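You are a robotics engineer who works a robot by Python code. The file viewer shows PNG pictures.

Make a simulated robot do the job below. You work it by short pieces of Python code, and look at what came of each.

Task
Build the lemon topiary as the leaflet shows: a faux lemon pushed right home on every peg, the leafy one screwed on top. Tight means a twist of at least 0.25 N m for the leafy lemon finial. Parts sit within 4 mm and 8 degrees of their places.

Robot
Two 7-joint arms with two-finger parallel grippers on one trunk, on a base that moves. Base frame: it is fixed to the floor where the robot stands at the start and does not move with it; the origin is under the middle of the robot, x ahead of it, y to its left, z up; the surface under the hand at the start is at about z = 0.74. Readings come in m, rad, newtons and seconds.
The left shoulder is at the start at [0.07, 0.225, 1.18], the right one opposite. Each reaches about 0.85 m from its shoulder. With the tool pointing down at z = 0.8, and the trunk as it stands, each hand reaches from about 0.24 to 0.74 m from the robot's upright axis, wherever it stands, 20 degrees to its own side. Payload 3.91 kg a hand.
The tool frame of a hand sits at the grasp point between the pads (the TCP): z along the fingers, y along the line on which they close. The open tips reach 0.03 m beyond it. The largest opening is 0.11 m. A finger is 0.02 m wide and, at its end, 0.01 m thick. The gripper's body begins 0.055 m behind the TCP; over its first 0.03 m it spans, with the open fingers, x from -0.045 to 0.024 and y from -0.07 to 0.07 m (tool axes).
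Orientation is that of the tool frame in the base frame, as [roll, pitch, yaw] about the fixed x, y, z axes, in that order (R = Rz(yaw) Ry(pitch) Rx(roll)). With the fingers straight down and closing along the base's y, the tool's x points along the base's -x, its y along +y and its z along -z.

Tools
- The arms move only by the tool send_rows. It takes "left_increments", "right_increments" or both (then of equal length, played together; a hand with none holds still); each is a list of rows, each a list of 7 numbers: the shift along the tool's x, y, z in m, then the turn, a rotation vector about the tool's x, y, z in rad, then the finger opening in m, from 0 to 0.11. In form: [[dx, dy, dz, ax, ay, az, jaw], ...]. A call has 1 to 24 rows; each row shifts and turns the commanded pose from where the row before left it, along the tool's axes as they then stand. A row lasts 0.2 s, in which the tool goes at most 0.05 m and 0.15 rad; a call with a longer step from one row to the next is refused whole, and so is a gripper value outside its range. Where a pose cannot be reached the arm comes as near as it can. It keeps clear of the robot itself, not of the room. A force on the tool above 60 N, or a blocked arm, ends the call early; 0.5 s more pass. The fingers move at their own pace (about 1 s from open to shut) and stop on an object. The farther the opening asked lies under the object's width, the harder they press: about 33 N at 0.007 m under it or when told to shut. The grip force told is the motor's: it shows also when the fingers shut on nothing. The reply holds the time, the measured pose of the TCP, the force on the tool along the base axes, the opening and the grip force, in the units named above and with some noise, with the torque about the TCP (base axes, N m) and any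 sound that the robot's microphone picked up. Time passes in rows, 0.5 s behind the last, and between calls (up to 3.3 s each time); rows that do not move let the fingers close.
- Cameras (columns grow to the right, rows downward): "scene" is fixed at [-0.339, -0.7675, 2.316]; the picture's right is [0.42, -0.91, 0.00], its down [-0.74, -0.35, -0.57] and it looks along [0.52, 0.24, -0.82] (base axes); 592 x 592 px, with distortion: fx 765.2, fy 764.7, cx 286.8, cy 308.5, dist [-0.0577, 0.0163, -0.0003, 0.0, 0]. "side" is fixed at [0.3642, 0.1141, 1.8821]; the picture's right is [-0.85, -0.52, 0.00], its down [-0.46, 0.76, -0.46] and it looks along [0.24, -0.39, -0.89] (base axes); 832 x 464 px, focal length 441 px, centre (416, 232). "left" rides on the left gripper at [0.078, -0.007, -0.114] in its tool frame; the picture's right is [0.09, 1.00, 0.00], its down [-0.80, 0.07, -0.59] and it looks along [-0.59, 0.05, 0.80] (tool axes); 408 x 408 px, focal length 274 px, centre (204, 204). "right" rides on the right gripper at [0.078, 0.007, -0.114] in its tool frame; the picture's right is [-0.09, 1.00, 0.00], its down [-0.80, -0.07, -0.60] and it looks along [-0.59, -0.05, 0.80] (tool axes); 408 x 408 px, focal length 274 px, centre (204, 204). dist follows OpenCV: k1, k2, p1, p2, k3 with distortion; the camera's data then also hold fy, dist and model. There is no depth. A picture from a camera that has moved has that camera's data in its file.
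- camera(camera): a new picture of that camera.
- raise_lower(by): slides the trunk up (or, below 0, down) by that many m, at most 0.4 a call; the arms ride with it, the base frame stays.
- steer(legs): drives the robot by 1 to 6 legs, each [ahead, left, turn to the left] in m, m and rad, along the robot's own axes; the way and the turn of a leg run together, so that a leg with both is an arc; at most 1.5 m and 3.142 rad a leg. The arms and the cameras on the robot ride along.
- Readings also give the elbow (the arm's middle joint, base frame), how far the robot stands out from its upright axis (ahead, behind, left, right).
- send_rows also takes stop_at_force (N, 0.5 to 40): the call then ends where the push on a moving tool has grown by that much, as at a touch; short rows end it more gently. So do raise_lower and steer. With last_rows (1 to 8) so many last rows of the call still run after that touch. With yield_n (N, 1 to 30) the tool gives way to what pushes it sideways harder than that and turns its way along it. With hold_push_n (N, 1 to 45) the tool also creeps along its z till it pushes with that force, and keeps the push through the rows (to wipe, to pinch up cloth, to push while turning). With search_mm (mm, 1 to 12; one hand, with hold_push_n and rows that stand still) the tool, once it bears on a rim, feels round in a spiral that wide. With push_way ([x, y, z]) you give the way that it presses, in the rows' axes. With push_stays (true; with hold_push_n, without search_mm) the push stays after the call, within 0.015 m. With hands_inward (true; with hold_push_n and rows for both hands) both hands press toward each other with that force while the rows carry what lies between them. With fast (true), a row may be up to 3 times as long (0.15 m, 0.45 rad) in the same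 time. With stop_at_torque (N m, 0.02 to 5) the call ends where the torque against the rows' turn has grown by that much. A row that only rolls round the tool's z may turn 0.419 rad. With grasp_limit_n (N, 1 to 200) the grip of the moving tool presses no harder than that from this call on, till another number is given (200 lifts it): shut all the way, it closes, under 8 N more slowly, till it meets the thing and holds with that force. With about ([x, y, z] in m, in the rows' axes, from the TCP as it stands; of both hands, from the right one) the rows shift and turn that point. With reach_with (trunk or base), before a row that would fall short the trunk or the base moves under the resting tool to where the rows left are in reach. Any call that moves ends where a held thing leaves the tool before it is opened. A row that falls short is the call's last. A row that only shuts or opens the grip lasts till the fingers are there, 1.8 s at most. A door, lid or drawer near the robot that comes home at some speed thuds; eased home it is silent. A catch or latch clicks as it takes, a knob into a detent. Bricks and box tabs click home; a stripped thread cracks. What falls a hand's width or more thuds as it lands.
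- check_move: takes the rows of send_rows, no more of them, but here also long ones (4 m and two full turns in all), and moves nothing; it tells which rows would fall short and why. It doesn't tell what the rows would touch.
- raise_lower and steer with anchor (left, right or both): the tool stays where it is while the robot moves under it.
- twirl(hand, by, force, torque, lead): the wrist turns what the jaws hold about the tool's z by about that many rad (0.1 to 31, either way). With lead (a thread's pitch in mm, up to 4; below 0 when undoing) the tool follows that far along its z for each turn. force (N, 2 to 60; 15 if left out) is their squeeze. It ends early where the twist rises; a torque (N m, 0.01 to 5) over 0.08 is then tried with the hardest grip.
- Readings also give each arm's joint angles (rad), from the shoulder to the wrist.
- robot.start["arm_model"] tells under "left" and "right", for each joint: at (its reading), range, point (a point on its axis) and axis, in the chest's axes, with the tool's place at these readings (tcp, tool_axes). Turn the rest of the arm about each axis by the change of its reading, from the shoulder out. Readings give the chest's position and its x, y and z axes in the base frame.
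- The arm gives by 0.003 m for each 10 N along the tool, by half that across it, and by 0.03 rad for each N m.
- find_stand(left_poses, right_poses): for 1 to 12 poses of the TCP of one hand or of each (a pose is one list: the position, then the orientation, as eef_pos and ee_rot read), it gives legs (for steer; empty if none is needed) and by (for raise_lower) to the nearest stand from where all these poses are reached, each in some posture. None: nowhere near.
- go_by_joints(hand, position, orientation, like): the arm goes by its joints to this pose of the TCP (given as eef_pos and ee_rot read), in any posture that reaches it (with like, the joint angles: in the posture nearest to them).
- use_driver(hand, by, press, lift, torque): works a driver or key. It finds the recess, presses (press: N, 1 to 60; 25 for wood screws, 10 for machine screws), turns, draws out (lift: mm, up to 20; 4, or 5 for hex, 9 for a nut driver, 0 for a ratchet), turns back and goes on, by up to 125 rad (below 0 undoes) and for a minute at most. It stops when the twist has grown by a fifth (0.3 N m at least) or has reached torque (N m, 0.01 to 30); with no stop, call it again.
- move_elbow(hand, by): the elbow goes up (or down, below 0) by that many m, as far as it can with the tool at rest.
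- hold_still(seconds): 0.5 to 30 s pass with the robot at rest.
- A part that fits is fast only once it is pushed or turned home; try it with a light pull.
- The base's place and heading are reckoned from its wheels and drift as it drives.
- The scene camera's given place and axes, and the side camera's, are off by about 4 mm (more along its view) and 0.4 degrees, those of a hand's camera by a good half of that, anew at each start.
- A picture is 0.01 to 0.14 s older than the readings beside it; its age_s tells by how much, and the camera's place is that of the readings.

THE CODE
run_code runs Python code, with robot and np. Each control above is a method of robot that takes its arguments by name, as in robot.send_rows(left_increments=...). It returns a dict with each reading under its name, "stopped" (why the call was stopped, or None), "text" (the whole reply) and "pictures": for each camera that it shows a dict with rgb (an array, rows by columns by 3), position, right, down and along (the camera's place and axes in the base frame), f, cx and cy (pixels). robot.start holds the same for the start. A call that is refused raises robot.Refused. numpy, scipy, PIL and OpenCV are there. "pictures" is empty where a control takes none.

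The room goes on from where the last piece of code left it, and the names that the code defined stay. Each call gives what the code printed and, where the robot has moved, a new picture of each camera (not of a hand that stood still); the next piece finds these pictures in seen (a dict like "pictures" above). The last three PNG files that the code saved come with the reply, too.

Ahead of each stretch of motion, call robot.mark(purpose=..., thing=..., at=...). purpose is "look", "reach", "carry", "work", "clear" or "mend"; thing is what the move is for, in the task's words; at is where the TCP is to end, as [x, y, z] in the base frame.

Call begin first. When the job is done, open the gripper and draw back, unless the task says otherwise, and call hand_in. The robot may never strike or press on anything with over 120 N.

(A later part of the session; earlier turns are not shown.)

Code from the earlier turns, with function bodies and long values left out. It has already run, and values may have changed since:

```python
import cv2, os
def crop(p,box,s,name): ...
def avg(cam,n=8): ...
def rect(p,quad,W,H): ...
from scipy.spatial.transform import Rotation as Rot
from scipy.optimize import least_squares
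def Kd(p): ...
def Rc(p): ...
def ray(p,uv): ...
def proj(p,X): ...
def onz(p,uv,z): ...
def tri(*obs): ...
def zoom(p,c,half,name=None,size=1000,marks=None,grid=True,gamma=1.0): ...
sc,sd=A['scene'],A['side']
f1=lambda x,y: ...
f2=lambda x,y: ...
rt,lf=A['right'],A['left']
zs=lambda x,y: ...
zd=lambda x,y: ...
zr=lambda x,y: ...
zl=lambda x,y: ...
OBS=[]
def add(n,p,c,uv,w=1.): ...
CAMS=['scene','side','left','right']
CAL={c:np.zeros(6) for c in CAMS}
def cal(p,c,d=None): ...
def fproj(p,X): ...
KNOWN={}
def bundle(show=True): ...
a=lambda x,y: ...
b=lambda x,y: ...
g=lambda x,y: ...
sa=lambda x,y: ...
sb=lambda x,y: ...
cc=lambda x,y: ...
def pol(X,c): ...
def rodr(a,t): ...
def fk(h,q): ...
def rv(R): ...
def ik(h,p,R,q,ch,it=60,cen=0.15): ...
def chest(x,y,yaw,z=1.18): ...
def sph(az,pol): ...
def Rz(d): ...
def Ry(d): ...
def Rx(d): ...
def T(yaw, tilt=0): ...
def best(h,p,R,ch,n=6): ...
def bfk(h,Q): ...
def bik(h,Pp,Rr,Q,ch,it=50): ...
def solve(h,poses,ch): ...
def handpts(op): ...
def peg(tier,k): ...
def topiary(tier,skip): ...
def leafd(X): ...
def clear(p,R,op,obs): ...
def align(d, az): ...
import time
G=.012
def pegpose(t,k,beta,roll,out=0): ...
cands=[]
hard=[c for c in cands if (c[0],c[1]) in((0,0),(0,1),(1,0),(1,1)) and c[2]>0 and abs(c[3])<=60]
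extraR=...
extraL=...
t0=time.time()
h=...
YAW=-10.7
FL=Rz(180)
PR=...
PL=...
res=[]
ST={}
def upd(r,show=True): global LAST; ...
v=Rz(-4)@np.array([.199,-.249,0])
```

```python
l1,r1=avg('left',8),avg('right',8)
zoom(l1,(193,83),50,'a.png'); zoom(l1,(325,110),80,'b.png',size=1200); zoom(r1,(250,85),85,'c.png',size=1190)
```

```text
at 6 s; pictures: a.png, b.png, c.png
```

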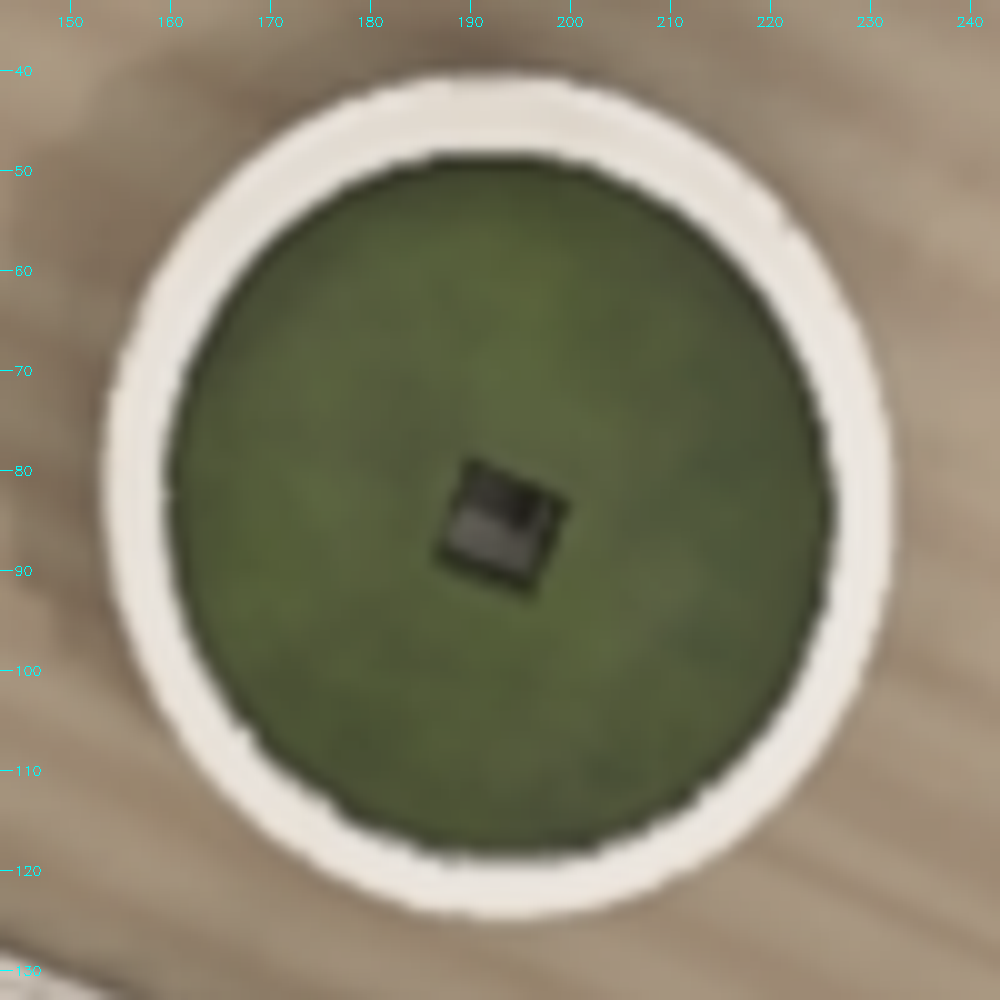

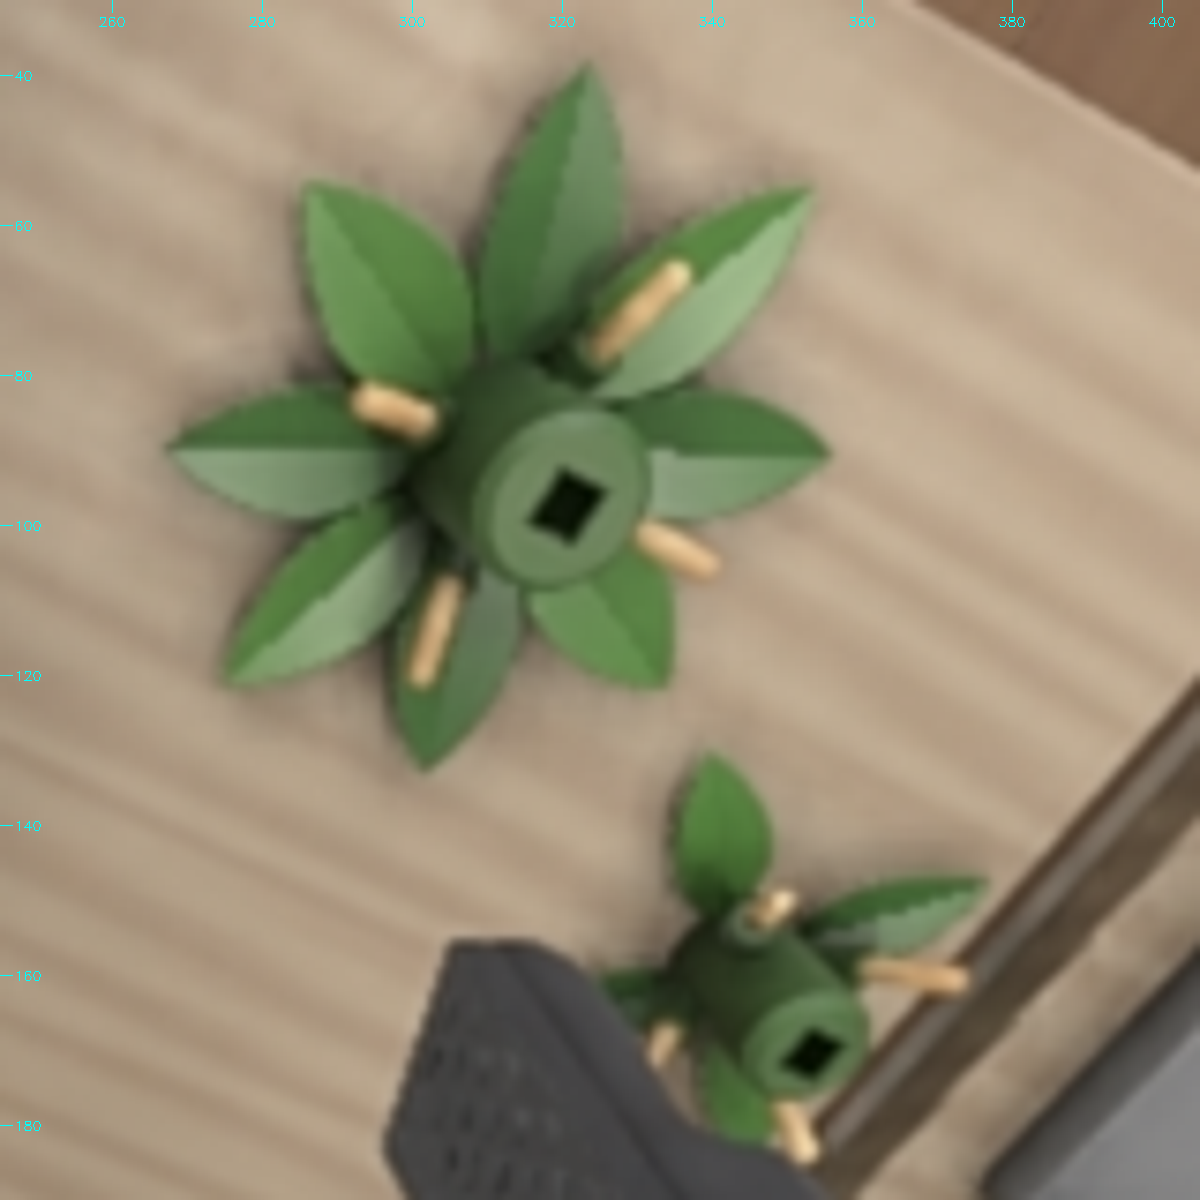

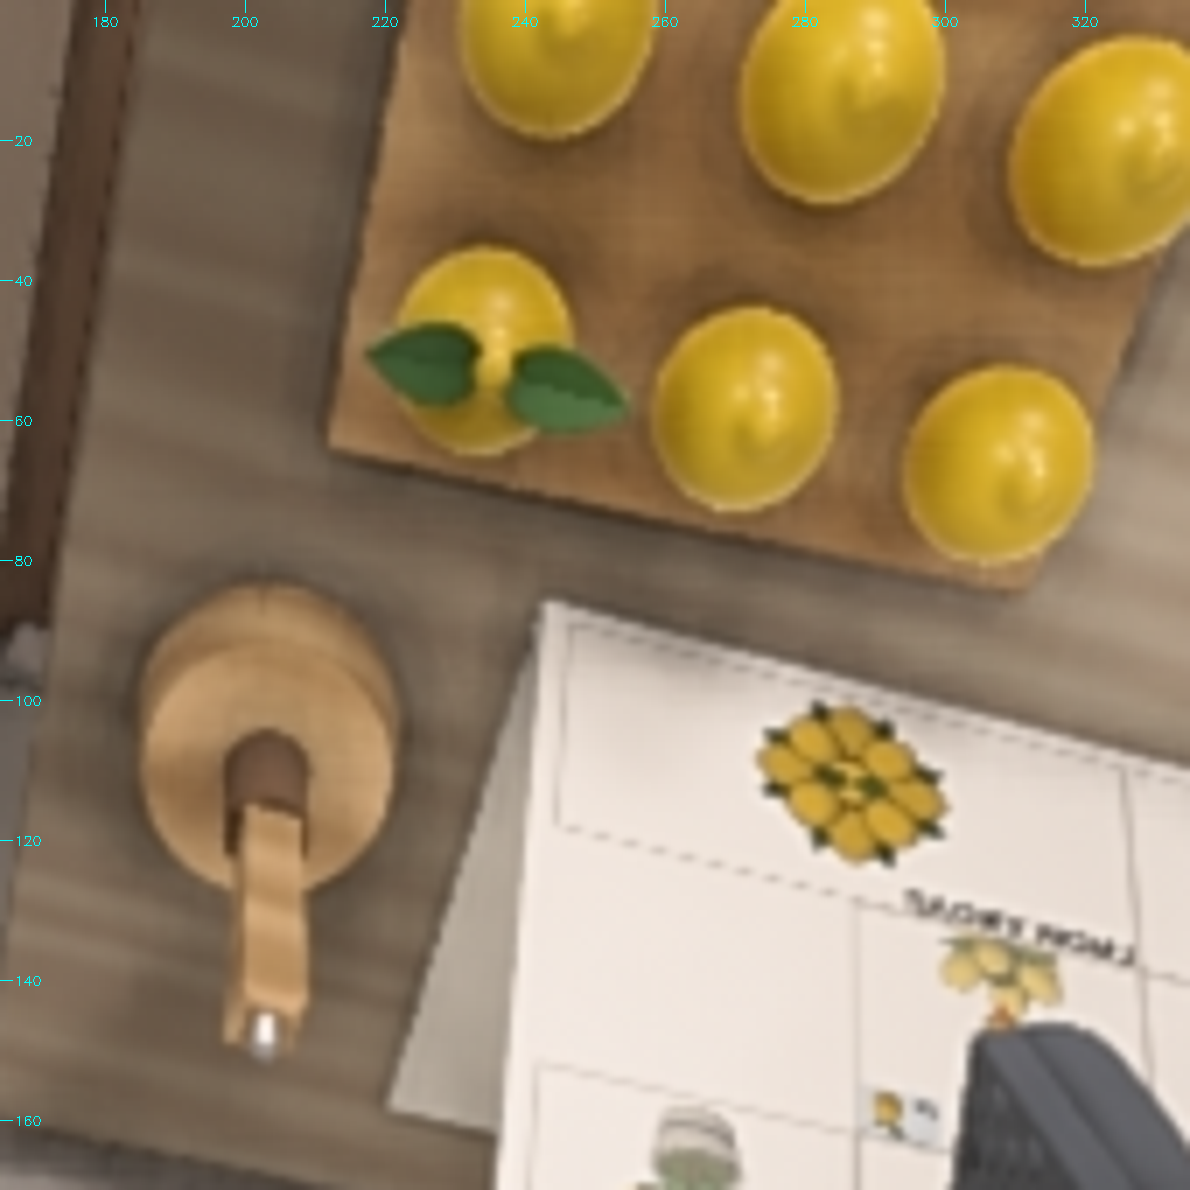

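```python
def Z(c,half,size=1000):
    x0,y0=int(c[0]-half),int(c[1]-half); s=size/(2*half); return lambda x,y:(x0+x/s,y0+y/s)
za,zb,zc_=Z((193,83),50),Z((325,110),80,1200),Z((250,85),85,1190)
add('sock',l1,'left',za(501,529)); add('sock',sd,'side',a(494,445))
for n,uv in dict(bigtop=(568,507),smalltop=(812,1055)).items(): add(n,l1,'left',zb(*uv))
for n,uv in dict(tip4=(590,60),tip3=(815,186),tip2=(833,454),tip1=(668,689),tip0=(426,773),tip7=(222,686),tip6=(164,447),tip5=(305,180),stip2=(712,750),stip1=(990,880)).items(): add(n,l1,'left',zb(*uv),.7)
for n,uv in dict(L21=(745,409),L20=(998,463),Lf=(543,600),stemtip=(265,1048),Bfr=(329,446),Bfl=(1026,590),holder=(268,767)).items(): add(n,r1,'right',zc_(*uv))
add('Bfr',sc,'scene',zs(1137,512)); add('Bfl',sd,'side',zd(43,690)); add('holder',sc,'scene',g(503,622)); add('holder',sd,'side',h(470,655)) if callable(h) else add('holder',sd,'side',(395+470/11.111,80+655/11.111))
OBS[:]=[o for o in OBS if not(o[0]=='tip3' and o[2]=='scene')]
def lemon_c(p,uv,r=22):
    im=p['rgb'].astype(float); y=(im[...,0]+im[...,1])/2-im[...,2]; m=((y/(im.max(2)+1))>.58).astype(np.uint8)
    n,lab,st,ce=cv2.connectedComponentsWithStats(m,connectivity=4); k=lab[int(uv[1]),int(uv[0])]; return ce[k]+.5,st[k]
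for n,uv in dict(L10=(76,25),L20=(72,70),L21=(29,54)).items():
    ce,st=lemon_c(l1,uv); print(n,ce,st); add(n,l1,'left',ce)
print(lemon_c(r1,(271,58)),zc_(745,409))
PRE={id(sc),id(sd),id(lf),id(rt)}; DR=np.zeros(3)
def calf(p,c,d=None,dr=None,pre=None):
    q=cal(p,c,d); dr=DR if dr is None else dr
    if c in('scene','side') or id(p) in PRE:
        R=Rz(np.degrees(dr[2])); o=np.array([.2,-.25,0])
        q['position']=R@(q['position']-o)+o+[dr[0],dr[1],0]
        for k in('right','down','along'): q[k]=R@q[k]
    return q
def bundle(show=True):
    global DR
    names=sorted({o[0] for o in OBS if o[0] in KNOWN or sum(q[0]==o[0] for q in OBS)>1})
    X0=[KNOWN[n][0] if n in KNOWN else tri(*[(o[1],o[3]) for o in OBS if o[0]==n])[0] for n in names]
    ob=[o for o in OBS if o[0] in names]; pics=list({id(o[1]):0 for o in ob if o[2] in('left','right')}); n0=27+6*len(pics)
    def res(x):
        d={c:x[6*i:6*i+6] for i,c in enumerate(CAMS)}; X=x[n0:].reshape(-1,3); r=[]; ch={}; e=x[27:n0].reshape(-1,6)
        for n,p,c,uv,w in ob:
            if id(p) not in ch: ch[id(p)]=calf(p,c,d[c]+(e[pics.index(id(p))] if id(p) in pics else 0),x[24:27])
            r+=list((fproj(ch[id(p)],X[names.index(n)])-uv)*w/.35)
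        for c in CAMS:
            k=1 if c in('scene','side') else .55
            r+=list(d[c]/(k*np.array([.003,.003,.006,.005,.005,.005])))
        r+=list(x[24:27]/[.005,.005,.008])+list((e/np.array([.0003]*3+[.001]*3)).ravel())
        for n in names:
            if n in KNOWN: r+=list((X[names.index(n)]-KNOWN[n][0])/KNOWN[n][1])
        return np.array(r)
    s=least_squares(res,np.r_[np.concatenate([CAL[c] for c in CAMS]),DR,np.zeros(n0-27),np.ravel(X0)],x_scale=.001,loss='soft_l1',f_scale=2,max_nfev=25)
    for i,c in enumerate(CAMS): CAL[c]=s.x[6*i:6*i+6]
    DR=s.x[24:27]
    PT=dict(zip(names,s.x[n0:].reshape(-1,3))); r=res(s.x)[:2*len(ob)].reshape(-1,2)*.35
    print(CAL,DR); print('rms',r.std())
    for n in names:
        bad=[(o[2],np.round(r[i],1).tolist()) for i,o in enumerate(ob) if o[0]==n and np.abs(r[i]).max()>.6]
        if show is True or bad or (show and n in show): print(n,PT[n],bad)
    return PT
PT=bundle()
def sq(p,uvs,z):
    C=np.array([onz(p,u,z) for u in uvs]); an=[(np.degrees(np.arctan2(*(C[i]-C[i-1])[1::-1]))+45)%90-45 for i in range(4)]
    return C.mean(0),np.round([np.linalg.norm(C[i]-C[i-1])*1000 for i in range(4)],1),np.round(an,1),round(np.mean(an),1)
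L1,R1=calf(l1,'left'),calf(r1,'right')
print(sq(L1,[za(*u) for u in[(467,455),(572,500),(533,603),(430,560)]],PT['sock'][2]))
print(sq(L1,[zb(*u) for u in[(568,465),(610,493),(570,548),(526,518)]],PT['bigtop'][2]))
print(sq(L1,[zb(*u) for u in[(812,1025),(848,1048),(812,1083),(777,1063)]],PT['smalltop'][2]))
print('stem near edge',onz(R1,zc_(246,805),.857),onz(R1,zc_(302,817),.857))
print([round((np.degrees(np.arctan2(*(PT['tip%d'%k]-PT['tip%d'%(k+4)])[1::-1]))-22.5+22.5)%45-22.5-0,1) for k in range(4)])
```

```text
L10 [75.7497 25.6826] [ 59  10  33  31 745]
L20 [72.5811 70.264 ] [ 57  57  30  27 555]
L21 [29.8566 53.8224] [ 11  38  36  30 701]
(array([270.9569,  58.153 ]), array([259,  43,  24,  28, 464], dtype=int32)) (271.42857142857144, 58.42857142857143)
{'scene': array([ 0.0009, -0.0006, -0.0033,  0.0033,  0.0031,  0.0061]), 'side': array([-0.0009,  0.0011,  0.0009, -0.0011,  0.0013, -0.0031]), 'left': array([-0.0013,  0.0017, -0.0021, -0.0019, -0.0016, -0.001 ]), 'right': array([ 0.0009, -0.0024,  0.0013,  0.0016,  0.0016, -0.0019])} [ 0.0011  0.0019 -0.0003]
rms 0.13655724847478967
Bfl [ 0.7088 -0.418   0.7513] []
Bfr [ 0.677  -0.649   0.7461] []
Bnl [ 0.4775 -0.3841  0.7505] []
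Bnr [ 0.4433 -0.6162  0.7522] []
L00 [ 0.5086 -0.4268  0.7857] []
L01 [ 0.4976 -0.5061  0.7849] []
L02 [ 0.4856 -0.5849  0.7855] []
L10 [ 0.588  -0.4386  0.7861] []
L11 [ 0.5765 -0.5176  0.7855] []
L12 [ 0.5646 -0.5965  0.7858] []
L20 [ 0.6667 -0.4496  0.7857] []
L21 [ 0.6551 -0.5285  0.7855] []
Lf [ 0.7193 -0.5752  0.7479] []
Ltl [ 0.948  -0.1937  1.0066] []
Ltr [ 0.8665 -0.6037  1.007 ] []
bigtop [0.6046 0.0457 0.8079] []
holder [ 0.7627 -0.6649  0.7994] []
smalltop [0.7428 0.1991 0.8091] []
sock [ 0.6299 -0.2114  0.8444] []
stemtip [ 0.7649 -0.6652  1.0028] []
stip1 [0.6957 0.2648 0.7502] []
stip2 [0.6748 0.1523 0.7481] []
stip3 [0.7879 0.1312 0.7505] []
tip0 [0.7003 0.0662 0.749 ] []
tip1 [0.6576 0.1274 0.752 ] []
tip2 [0.5843 0.141  0.7506] []
tip3 [0.5224 0.0997 0.749 ] []
tip4 [0.509  0.0252 0.7488] []
tip5 [ 0.5511 -0.037   0.7515] []
tip6 [ 0.6243 -0.0502  0.7513] []
tip7 [ 0.6862 -0.0084  0.7508] []
(array([ 0.63  , -0.2117,  0.8444]), array([19.6, 20.5, 19.6, 20.5]), array([-9.8, -9.5, -9.9, -9.5]), np.float64(-9.7))
(array([0.6044, 0.0452, 0.8079]), array([15.8, 15. , 16.1, 16. ]), array([-17.5, -16.2, -13.7, -17.2]), np.float64(-16.2))
(array([0.7426, 0.1984, 0.8091]), array([15.2, 16.3, 14.7, 15.4]), array([-13.8, -17.8, -17.3, -16. ]), np.float64(-16.2))
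stem near edge [ 0.7558 -0.671   0.857 ] [ 0.7586 -0.6543  0.857 ]
[np.float64(-10.4), np.float64(-10.4), np.float64(-10.7), np.float64(-10.9)]
at 6 s; pictures: none, as the robot has not moved
```

```python
from scipy.interpolate import PchipInterpolator, CubicSpline
from scipy.spatial.transform import Slerp, RotationSpline
YAW=-10.5
def pose(h): return np.array(ST[h+'_eef_pos'],float),Rot.from_euler('xyz',ST[h+'_ee_rot']).as_matrix()
JAW={'left':.11,'right':.11}
def path(h,wps,n=None,jaw=None,v=.042,w=.135,start=None,blend=.35,jfrac=(0,.7)):
    """poses along a rounded line through the waypoints, eased at both ends"""
    W=[start or pose(h)]+[(np.array(p,float),R) for p,R in wps]
    d=np.array([max(np.linalg.norm(W[i+1][0]-W[i][0])/v,np.linalg.norm(rv(W[i][1].T@W[i+1][1]))/w,1e-3) for i in range(len(W)-1)]); S=np.r_[0,np.cumsum(d)]; L=S[-1]
    if n is None: n=int(np.ceil(L+min(2.5,L+1)))
    ta=min(n/2,max(n-L,min(2.5,n/2))) if n-L>=2.5 else max(n-L,.01); ta=min(ta,n/2,4); vm=L/(n-ta)
    def s_of(t): return vm*t*t/(2*ta) if t<ta else (L-vm*(n-t)**2/(2*ta) if t>n-ta else vm*(t-ta/2))
    Pp=np.array([p for p,_ in W]); sl=Slerp(S,Rot.from_matrix([R for _,R in W]))
    def at(s):
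        s=np.clip(s,0,L); return np.array([np.interp(s,S,Pp[:,i]) for i in range(3)]),sl(s)
    out=[]
    for k in range(1,n+1):
        s=s_of(k); p,R=at(s)
        for i in range(1,len(W)-1):
            b=min(blend*min(d[i-1],d[i]),2.)
            if abs(s-S[i])<b:
                u=(s-S[i]+b)/(2*b); (p0,R0),(p1,R1_),(p2,R2)=at(S[i]-b),at(S[i]),at(S[i]+b)
                p=(1-u)**2*p0+2*u*(1-u)*p1+u*u*p2
                R=R1_*Rot.from_rotvec((1-u)**2*(R1_.inv()*R0).as_rotvec()+u*u*(R1_.inv()*R2).as_rotvec())
        out.append((p,R.as_matrix()))
    j1=JAW[h] if jaw is None else jaw
    js=[j1 if (k+1)/n>=jfrac[0] else JAW[h] for k in range(n)]
    rows=[];p0,R0=W[0]
    for (p,R),j in zip(out,js):
        rows.append([float(x) for x in np.r_[R0.T@(p-p0),rv(R0.T@R),j]]); p0,R0=p,R
    return rows
def both(L=None,R=None,**kw):
    n=max(len(path('left',**L)),len(path('right',**R))); return dict(left_increments=path('left',n=n,**L),right_increments=path('right',n=n,**R))
def brief(r,hs):
    print('t',r.get('clock'),'stopped',r['stopped'])
    for h in hs: print(h,np.array(r[h+'_eef_pos']),np.array(r[h+'_ee_rot']),'F',r[h+'_wrist_force'],'T',r[h+'_wrist_torque'],'open',r[h+'_opening'],r[h+'_finger_force'],'q',r[h+'_joint angles'],'elb',r[h+'_elbow'])
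    std=('clock','left_','right_','trunk travel','robot x','stands out','chest ')
    for l in r['text'].split('\n'):
        if not l.startswith(std) : print('  >',l)
    for k in r:
        if k not in robot.start and k not in('pictures',): print('  key',k,r[k])
def send(**kw):
    hs=[h for h in('left','right') if h+'_increments' in kw]; N=len(kw[hs[0]+'_increments'])
    for i in range(0,N,24):
        k2=dict(kw)
        for h in hs: k2[h+'_increments']=kw[h+'_increments'][i:i+24]
        r=robot.send_rows(**k2); upd(r,False)
        for h in hs: JAW[h]=k2[h+'_increments'][-1][6]
        if r['stopped']: break
    brief(r,hs); return r
def chk(**kw):
    r=robot.check_move(**kw); print(r['text'][:900]); return r
def err(h,p,R):
    p0,R0=pose(h); print(h,'miss mm',np.round((p0-p)*1000,1),'deg',np.round(np.degrees(rv(R0@R.T)),2))
STEM=np.array([.7645,-.665,0]); RS=T(YAW,10)
BIG=np.array([.6045,.0455,0]); RB=T(YAW-45,33)@FL; GB=.016
pB=BIG+[0,0,.79]-RB[:,2]*GB
mv=both(L=dict(wps=[(pB+[0,0,.085],RB)],jaw=.08),R=dict(wps=[(STEM+[0,0,1.06],RS)],jaw=.05))
print(len(mv['left_increments'])); chk(**mv)
```

```text
19
every row is in reach
at 6 s; pictures: scene, side
```

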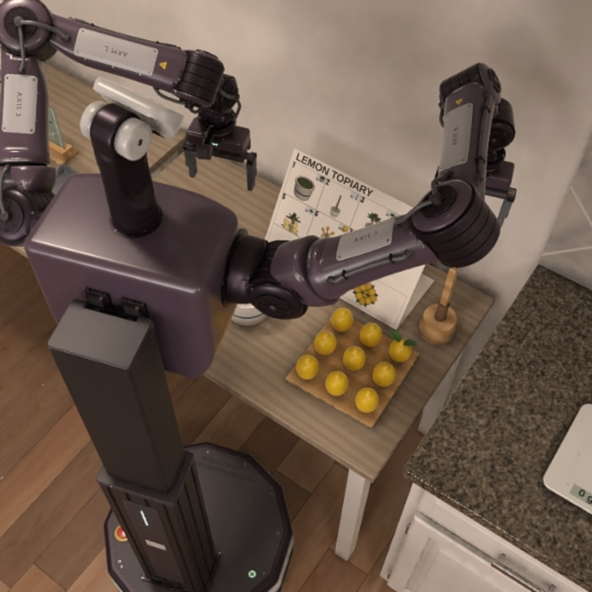

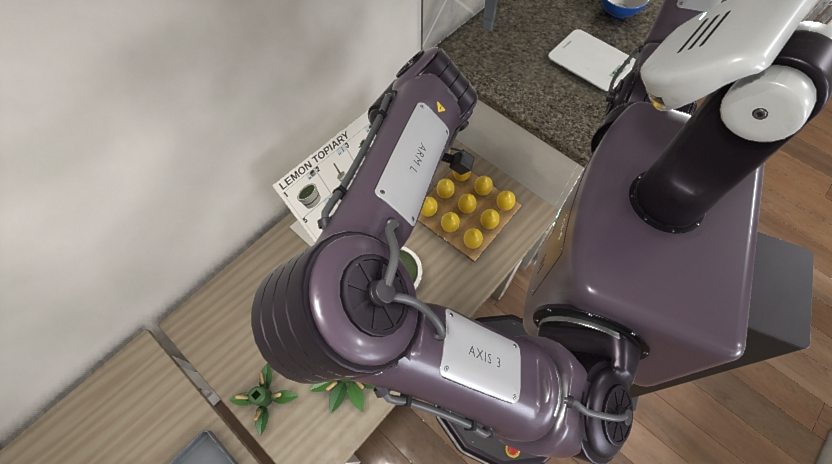

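```python
robot.mark(purpose='reach',thing='stem (right hand), big leaf crown (left hand)',at=[.7645,-.665,1.06])
r=send(**mv); err('left',pB+[0,0,.085],RB); err('right',STEM+[0,0,1.06],RS)
l2,r2=avg('left',6),avg('right',6)
L2,R2=calf(l2,'left'),calf(r2,'right')
m=proj(R2,[STEM+[0,0,z] for z in(.799,.857,.99,1.003)]); print(m)
zoom(r2,(200,115),90,'a.png',size=1080,marks=m)
m=proj(L2,[PT['bigtop']]); zoom(l2,(204,140),140,'b.png',size=1120,marks=m)
```

```text
t 10.7 stopped None
left [0.5974 0.0527 0.8873] [ 3.141 -0.577 -0.972] F [-0.1, 0.5, 0.6] T [-0.01, -0.01, 0.02] open 0.0797 0.0 q [1.281, 1.126, -2.162, 1.721, -0.253, 0.089, -2.18] elb [0.3448, 0.2686, 1.3245]
right [ 0.7639 -0.6637  1.0621] [-3.14   0.174  2.961] F [-0.5, 0.1, -0.2] T [0.03, 0.02, -0.04] open 0.0504 0.0 q [-0.808, 2.143, 0.227, 1.569, -0.768, 0.258, 2.358] elb [0.467, -0.6882, 1.4751]
  > left joints allow a turn about the tool's z of: [0.873, -5.411]
  > right joints allow a turn about the tool's z of: [0.698, -5.76]
  key left joints allow a turn about the tool's z of [0.873, -5.411]
  key right joints allow a turn about the tool's z of [0.698, -5.76]
left miss mm [-2.2  0.  -1.1] deg [-0.07 -0.01 -0.21]
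right miss mm [-0.6  1.3  2.1] deg [-0.08  0.05  0.14]
[[199.1314  41.1097]
 [199.1947  58.7525]
 [199.4412 127.4672]
 [199.4788 137.9487]]
at 11 s; pictures: scene, right, left, side, a.png, b.png
```

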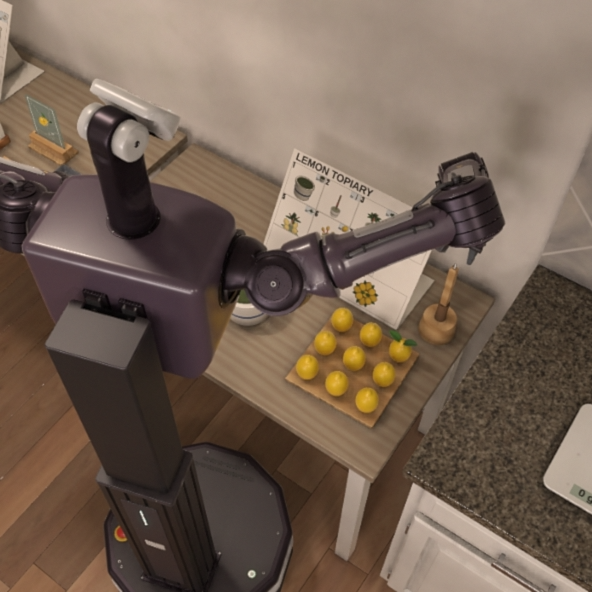

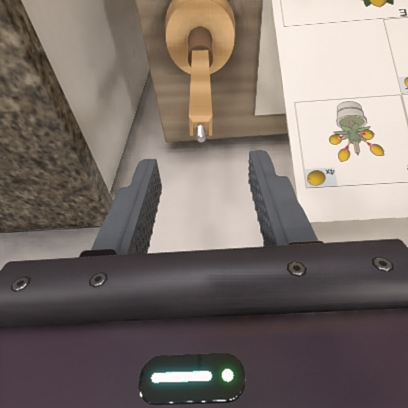

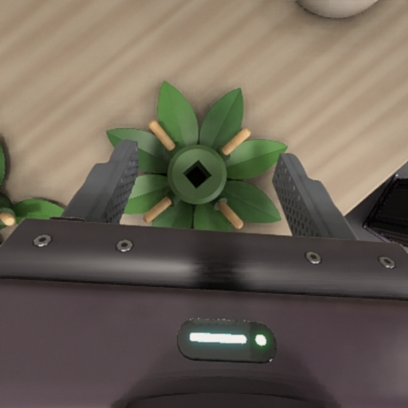

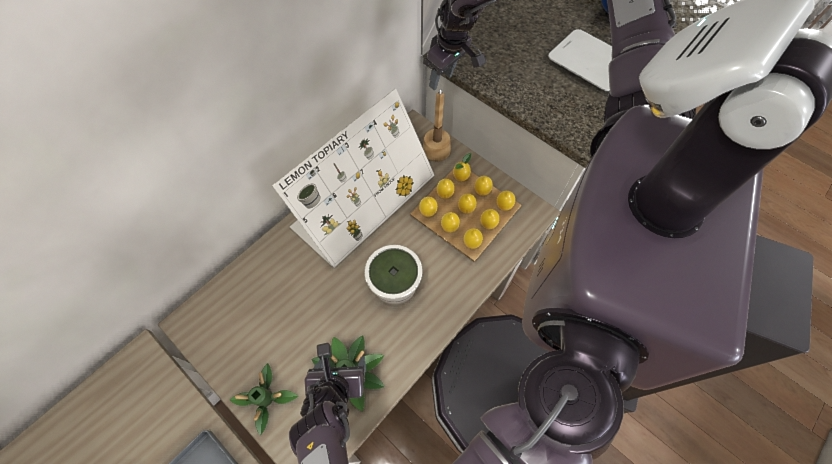

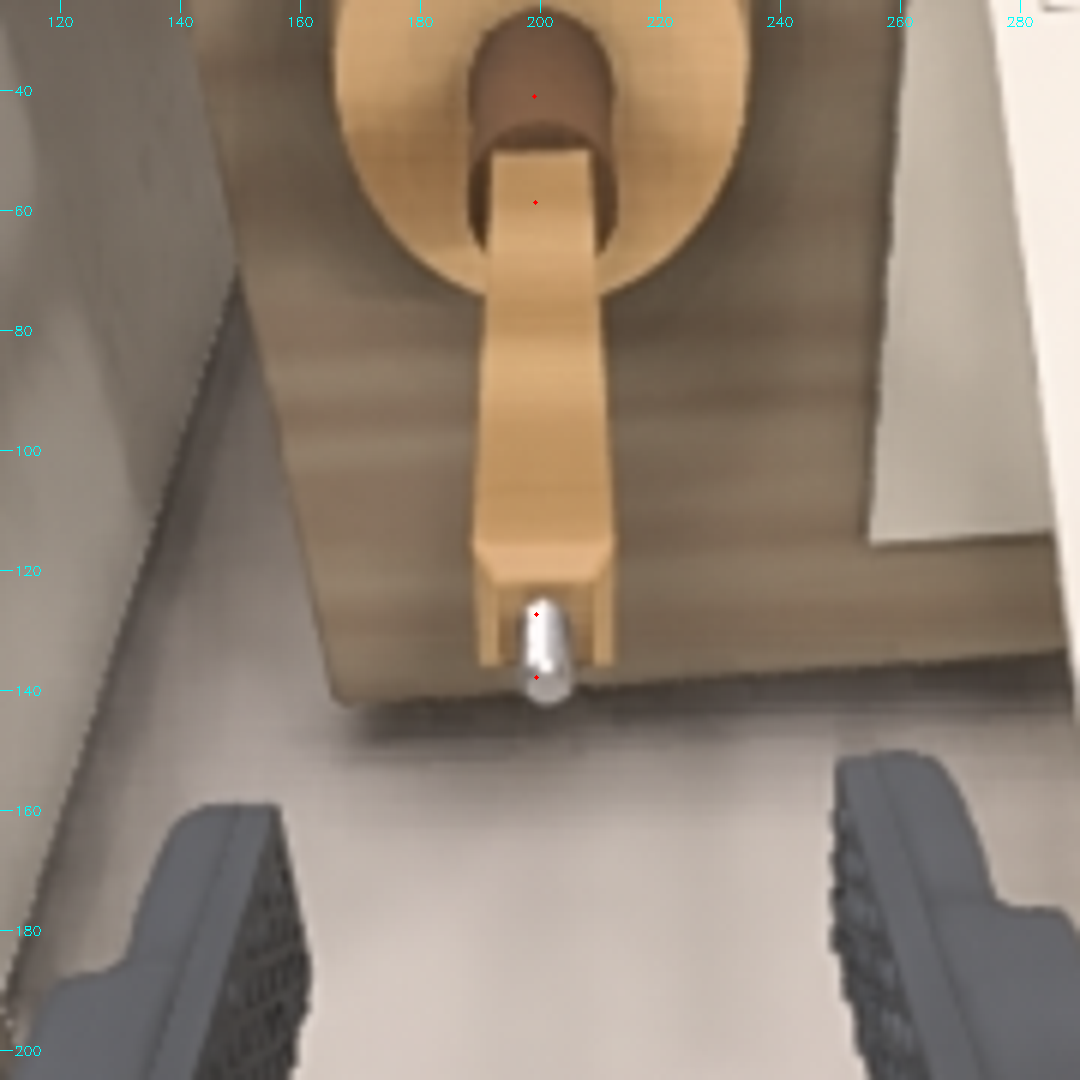

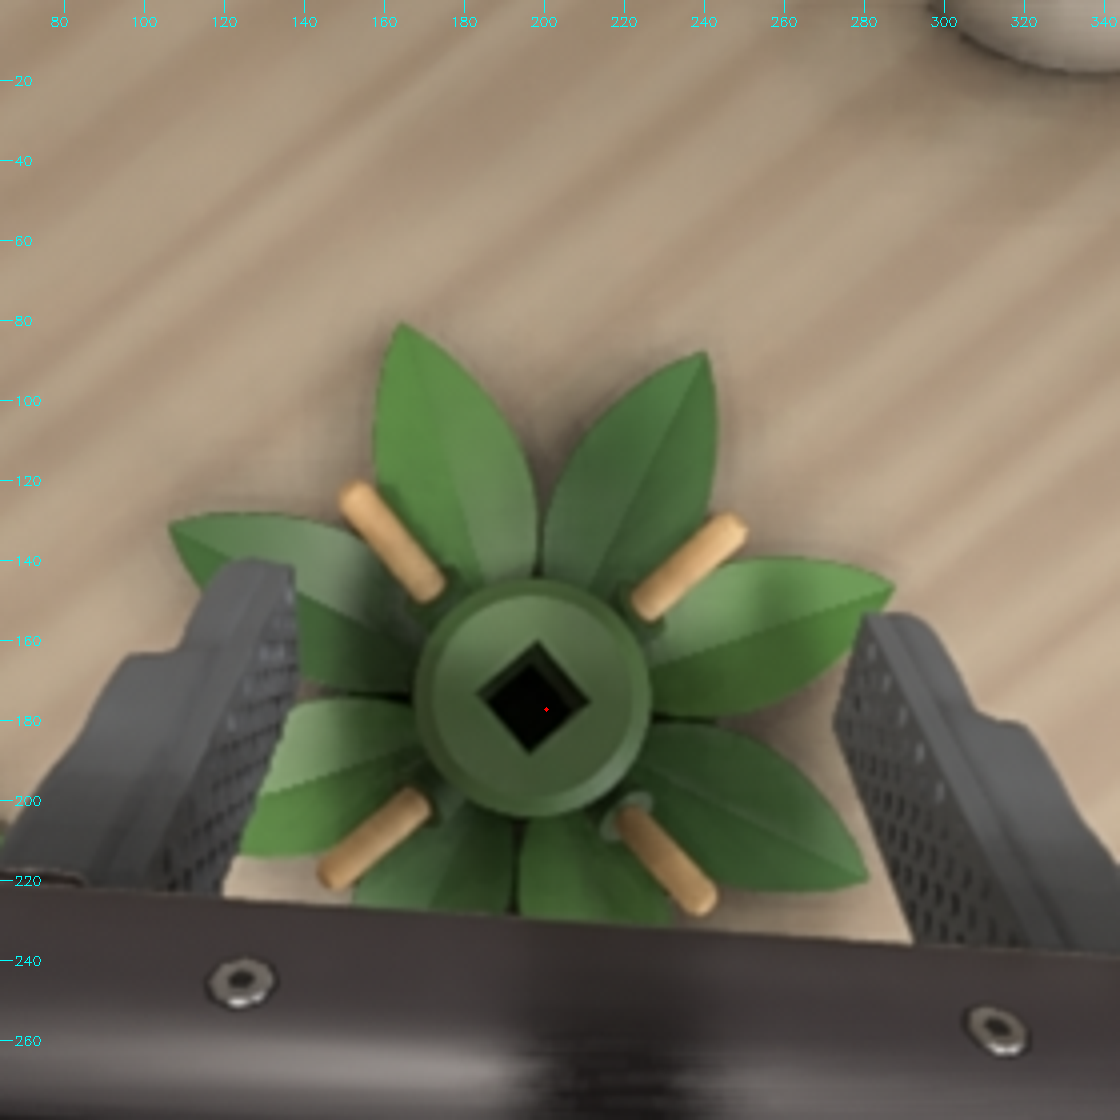

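```python
rr=[robot.camera(camera='right') for _ in range(10)]
print(rr[0]['text']); print(np.std([x['pictures']['right']['position'] for x in rr],0),np.std([x['pictures']['right']['along'] for x in rr],0))
def avg(cam,n=6):
    L=[robot.camera(camera=cam)['pictures'][cam] for _ in range(n)]
    p=dict(L[-1]); p['rgb']=np.clip(np.mean([l['rgb'].astype(float) for l in L],0)+.5,0,255).astype(np.uint8)
    p['position']=np.mean([l['position'] for l in L],0)
    R=Rot.from_matrix([Rc(l).T for l in L]).mean().as_matrix(); p['right'],p['down'],p['along']=R.T
    return p
MOUNT={}
for hh in('left','right'):
    p0=np.array(robot.start[hh+'_eef_pos']);R0=Rot.from_euler('xyz',robot.start[hh+'_ee_rot']).as_matrix(); c0=robot.start['pictures'][hh]
    print(hh,R0.T@(c0['position']-p0),(R0.T@Rc(c0).T).T.ravel())
    p0,R0=pose(hh); c0={'left':l2,'right':r2}[hh]
    print(hh,R0.T@(c0['position']-p0),(R0.T@Rc(c0).T).T.ravel())
for hh,C,op in(('right',R2,.0504),('left',L2,.0797)):
    p0,R0=pose(hh); print(hh,proj(C,[p0+R0@[x,s*op/2,.03] for x in(.01,-.01) for s in(-1,1)]).ravel())
zoom(r2,(204,190),70,'a.png',size=1120,gamma=.7); zoom(l2,(130,170),45,'b.png',size=900,gamma=.7); zoom(l2,(290,180),45,'c.png',size=900,gamma=.7)
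```

```text
taken
[0. 0. 0.] [0. 0. 0.]
left [ 0.0777 -0.0071 -0.1135] [ 0.0879  0.9961 -0.0013 -0.8016  0.0699 -0.5939 -0.5915  0.0532  0.8046]
left [ 0.0774 -0.0077 -0.1121] [ 0.0873  0.9962 -0.0008 -0.8008  0.0697 -0.5949 -0.5925  0.0526  0.8038]
right [ 0.0783  0.0066 -0.1124] [-0.0886  0.9961  0.0015 -0.7999 -0.0703 -0.596  -0.5936 -0.054   0.803 ]
right [ 0.0795  0.007  -0.1146] [-0.0881  0.9961 -0.     -0.801  -0.0709 -0.5944 -0.5921 -0.0523  0.8041]
right [157.1279 159.9869 244.7985 153.1346 163.1519 188.9139 244.7155 182.9879]
left [139.3819 142.3016 277.9505 153.5843 141.1308 172.9866 270.0023 182.7497]
at 11 s; pictures: a.png, b.png, c.png
```

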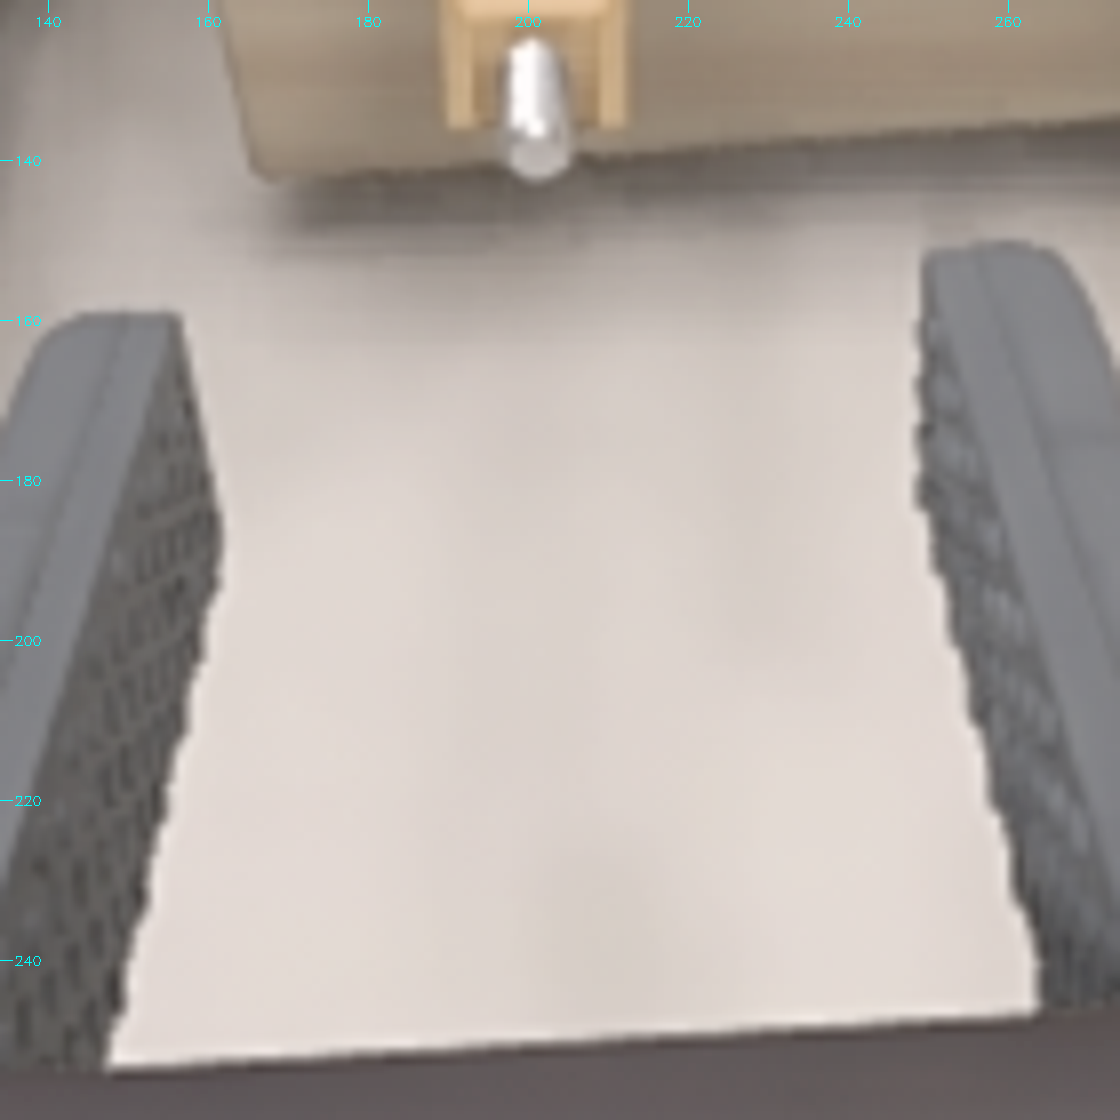

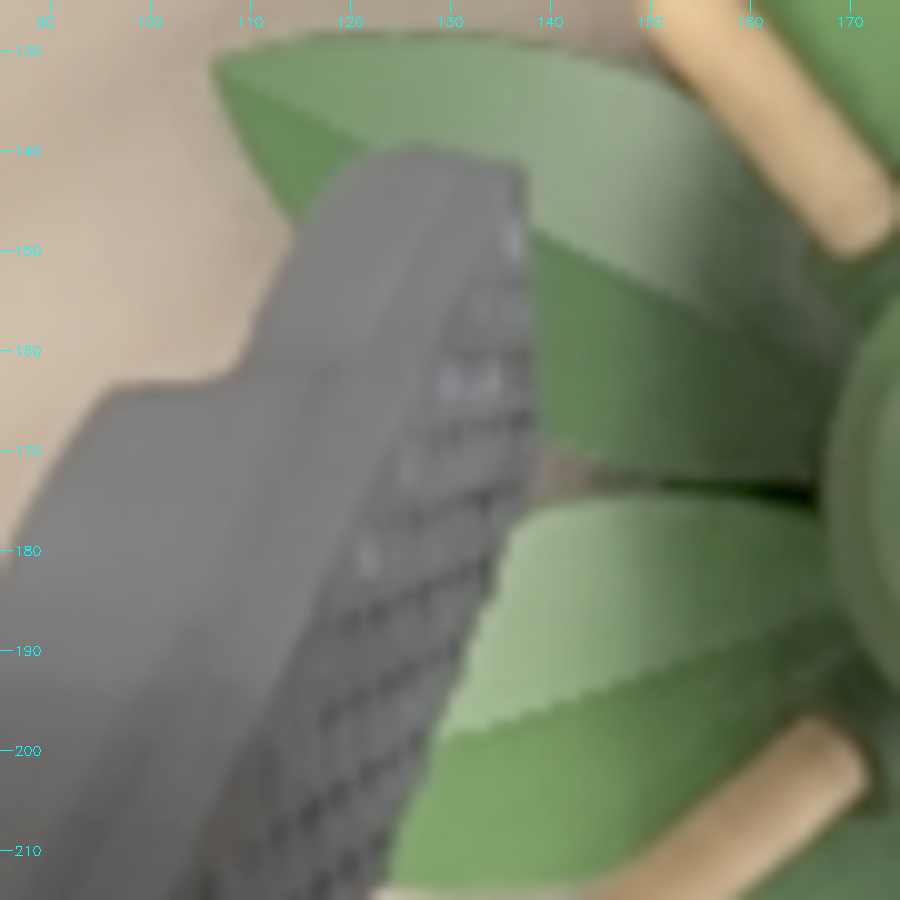

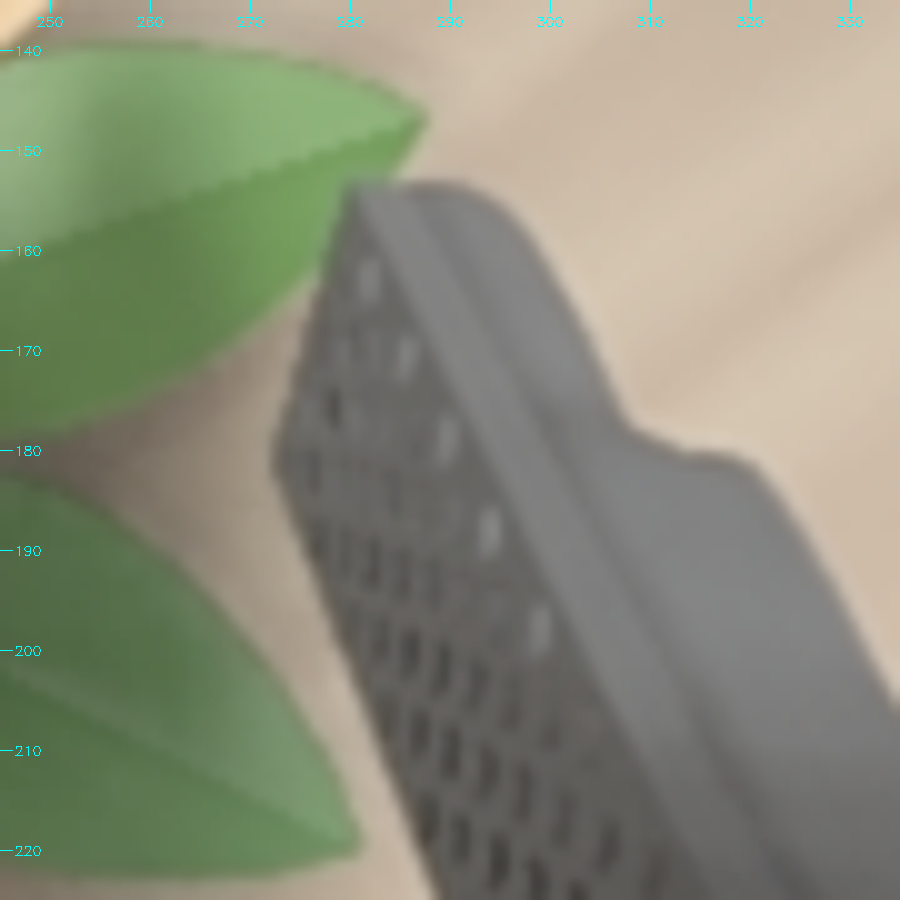

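```python
for hh,s in(('left',-1),('right',1)):
    al=np.array([-.5925,-.0524*s,.8039]); al/=np.linalg.norm(al); ri=np.array([-.0881*s,.9961,0]); ri-=al*(ri@al); ri/=np.linalg.norm(ri)
    MOUNT[hh]=(np.array([.078,.007*s,-.1137]),np.array([ri,np.cross(al,ri),al]).T)
def toolof(p,h):
    t,M=MOUNT[h]; R=Rot.from_matrix(Rc(p).T@M.T).as_matrix(); return np.array(p['position'])-R@t,R
def pose(h): return toolof(robot.camera(camera=h)['pictures'][h],h)
err('left',pB+[0,0,.085],RB); err('right',STEM+[0,0,1.06],RS)
zr2,zl2=Z((200,115),90,1080),Z((204,140),140,1120)
add('stemtip',r2,'right',zr2(547,687)); add('holder',r2,'right',zr2(541,92),.5)
add('bigtop',l2,'left',zl2(533,697))
for n,uv in dict(tip7=(402,322),tip6=(706,351),tip5=(895,586),tip4=(869,881),tip0=(167,524)).items(): add(n,l2,'left',zl2(*uv),.7)
def fingers(tag,p,hh,op,uvs):
    p0,R0=toolof(p,hh)
    for i,((x,s),uv) in enumerate(zip([(.01,-1),(.01,1),(-.01,-1),(-.01,1)],uvs)):
        KNOWN[tag+str(i)]=(p0+R0@[x,s*(op/2+.001),.03],.0007); add(tag+str(i),p,hh,uv)
fingers('fr',r2,'right',.05,[(156.4,159.2),(249.3,151.9),(162.0,188.0),(248.5,182.0)])
fingers('fl',l2,'left',.08,[(137.4,141.3),(279.6,153.0),(138.3,172.0),(272.2,181.8)])
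PT=bundle(['stemtip','holder','bigtop','smalltop','sock','L00'])
L2,R2=calf(l2,'left'),calf(r2,'right')
for hh,C,p,tag in(('right',R2,r2,'fr'),('left',L2,l2,'fl')):
    p0,R0=toolof(p,hh); print(hh,[np.round(R0.T@(PT[tag+str(i)]-p0)*1000,1) for i in range(4)])
print('stem top',onz(R2,zr2(545,612),.989),'edge',onz(R2,zr2(473,542),.984),onz(R2,zr2(615,538),.984),onz(R2,zr2(493,152),.857),onz(R2,zr2(590,150),.857))
print(sq(L2,[zl2(*u) for u in[(538,639),(590,702),(529,755),(476,693)]],PT['bigtop'][2]))
print('hub r',[np.linalg.norm(onz(L2,zl2(*u),z)[:2]-PT['bigtop'][:2]) for u,z in[((431,697),.808),((637,700),.808),((413,697),.803),((652,700),.803)]])
```

```text
left miss mm [-1.4  0.1 -2.8] deg [-0.07  0.   -0.28]
right miss mm [-2.3  1.6  2.7] deg [-0.07  0.07  0.14]
{'scene': array([ 0.0011, -0.0001, -0.0027,  0.0037,  0.0038,  0.0072]), 'side': array([-0.0012,  0.0008,  0.0025, -0.0008,  0.0005, -0.0017]), 'left': array([-0.0017,  0.0015,  0.0001, -0.0042, -0.002 ,  0.0003]), 'right': array([-0.0001, -0.0031,  0.0033, -0.0005,  0.0021, -0.001 ])} [ 0.0019  0.0034 -0.0015]
rms 0.1366309964845202
L00 [ 0.511  -0.4263  0.7837] []
bigtop [0.6081 0.046  0.8063] []
holder [ 0.7651 -0.665   0.7974] []
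smalltop [0.7466 0.1995 0.8079] []
sock [ 0.6329 -0.2111  0.8424] []
stemtip [ 0.7668 -0.6655  1.0012] []
right [array([  9.8, -25.9,  29.9]), array([ 9.8, 26.2, 29.8]), array([ -9.8, -26.2,  30.1]), array([-10.,  26.,  30.])]
left [array([  9.8, -40.6,  30. ]), array([ 9.7, 40.9, 29.9]), array([-10.1, -41.1,  29.9]), array([-9.9, 41.3, 30. ])]
stem top [ 0.765 -0.665  0.989] edge [ 0.7571 -0.6712  0.984 ] [ 0.761  -0.6556  0.984 ] [ 0.7559 -0.6705  0.857 ] [ 0.7599 -0.6549  0.857 ]
(array([0.6081, 0.046 , 0.8063]), array([16.2, 16. , 16. , 16. ]), array([-10.6, -11.7, -10.7, -11.1]), np.float64(-11.0))
hub r [np.float64(0.019932061023439567), np.float64(0.02041789920147783), np.float64(0.023854685681668833), np.float64(0.024033651589075052)]
at 11 s; pictures: none, as the robot has not moved
```

```python
STEM=np.array([.766,-.665,0]); RS=T(-14,10)
robot.mark(purpose='reach',thing='stem',at=[.766,-.665,.962])
r=send(right_increments=path('right',[(STEM+[0,0,.962],RS)],jaw=.04,v=.03)); err('right',STEM+[0,0,.962],RS)
r3=avg('right',4); R3=calf(r3,'right')
zoom(r3,(204,120),120,'a.png',size=1080,marks=proj(R3,[STEM+[0,0,z] for z in(.797,.855,.987,1.001)]))
```

```text
t 12.5 stopped None
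right [ 0.767  -0.6665  0.9632] [-3.14   0.178  2.898] F [0.2, -0.2, -1.1] T [-0.05, 0.04, -0.02] open 0.0407 0.1 q [-1.136, 2.356, 0.086, 1.438, -0.33, 0.262, 2.656] elb [0.532, -0.6393, 1.4487]
  > right joints allow a turn about the tool's z of: [0.349, -5.76]
  key right joints allow a turn about the tool's z of [0.349, -5.76]
right miss mm [ 1.2 -2.3 -1. ] deg [-0.14 -0.17 -0.07]
at 13 s; pictures: scene, right, side, a.png
```

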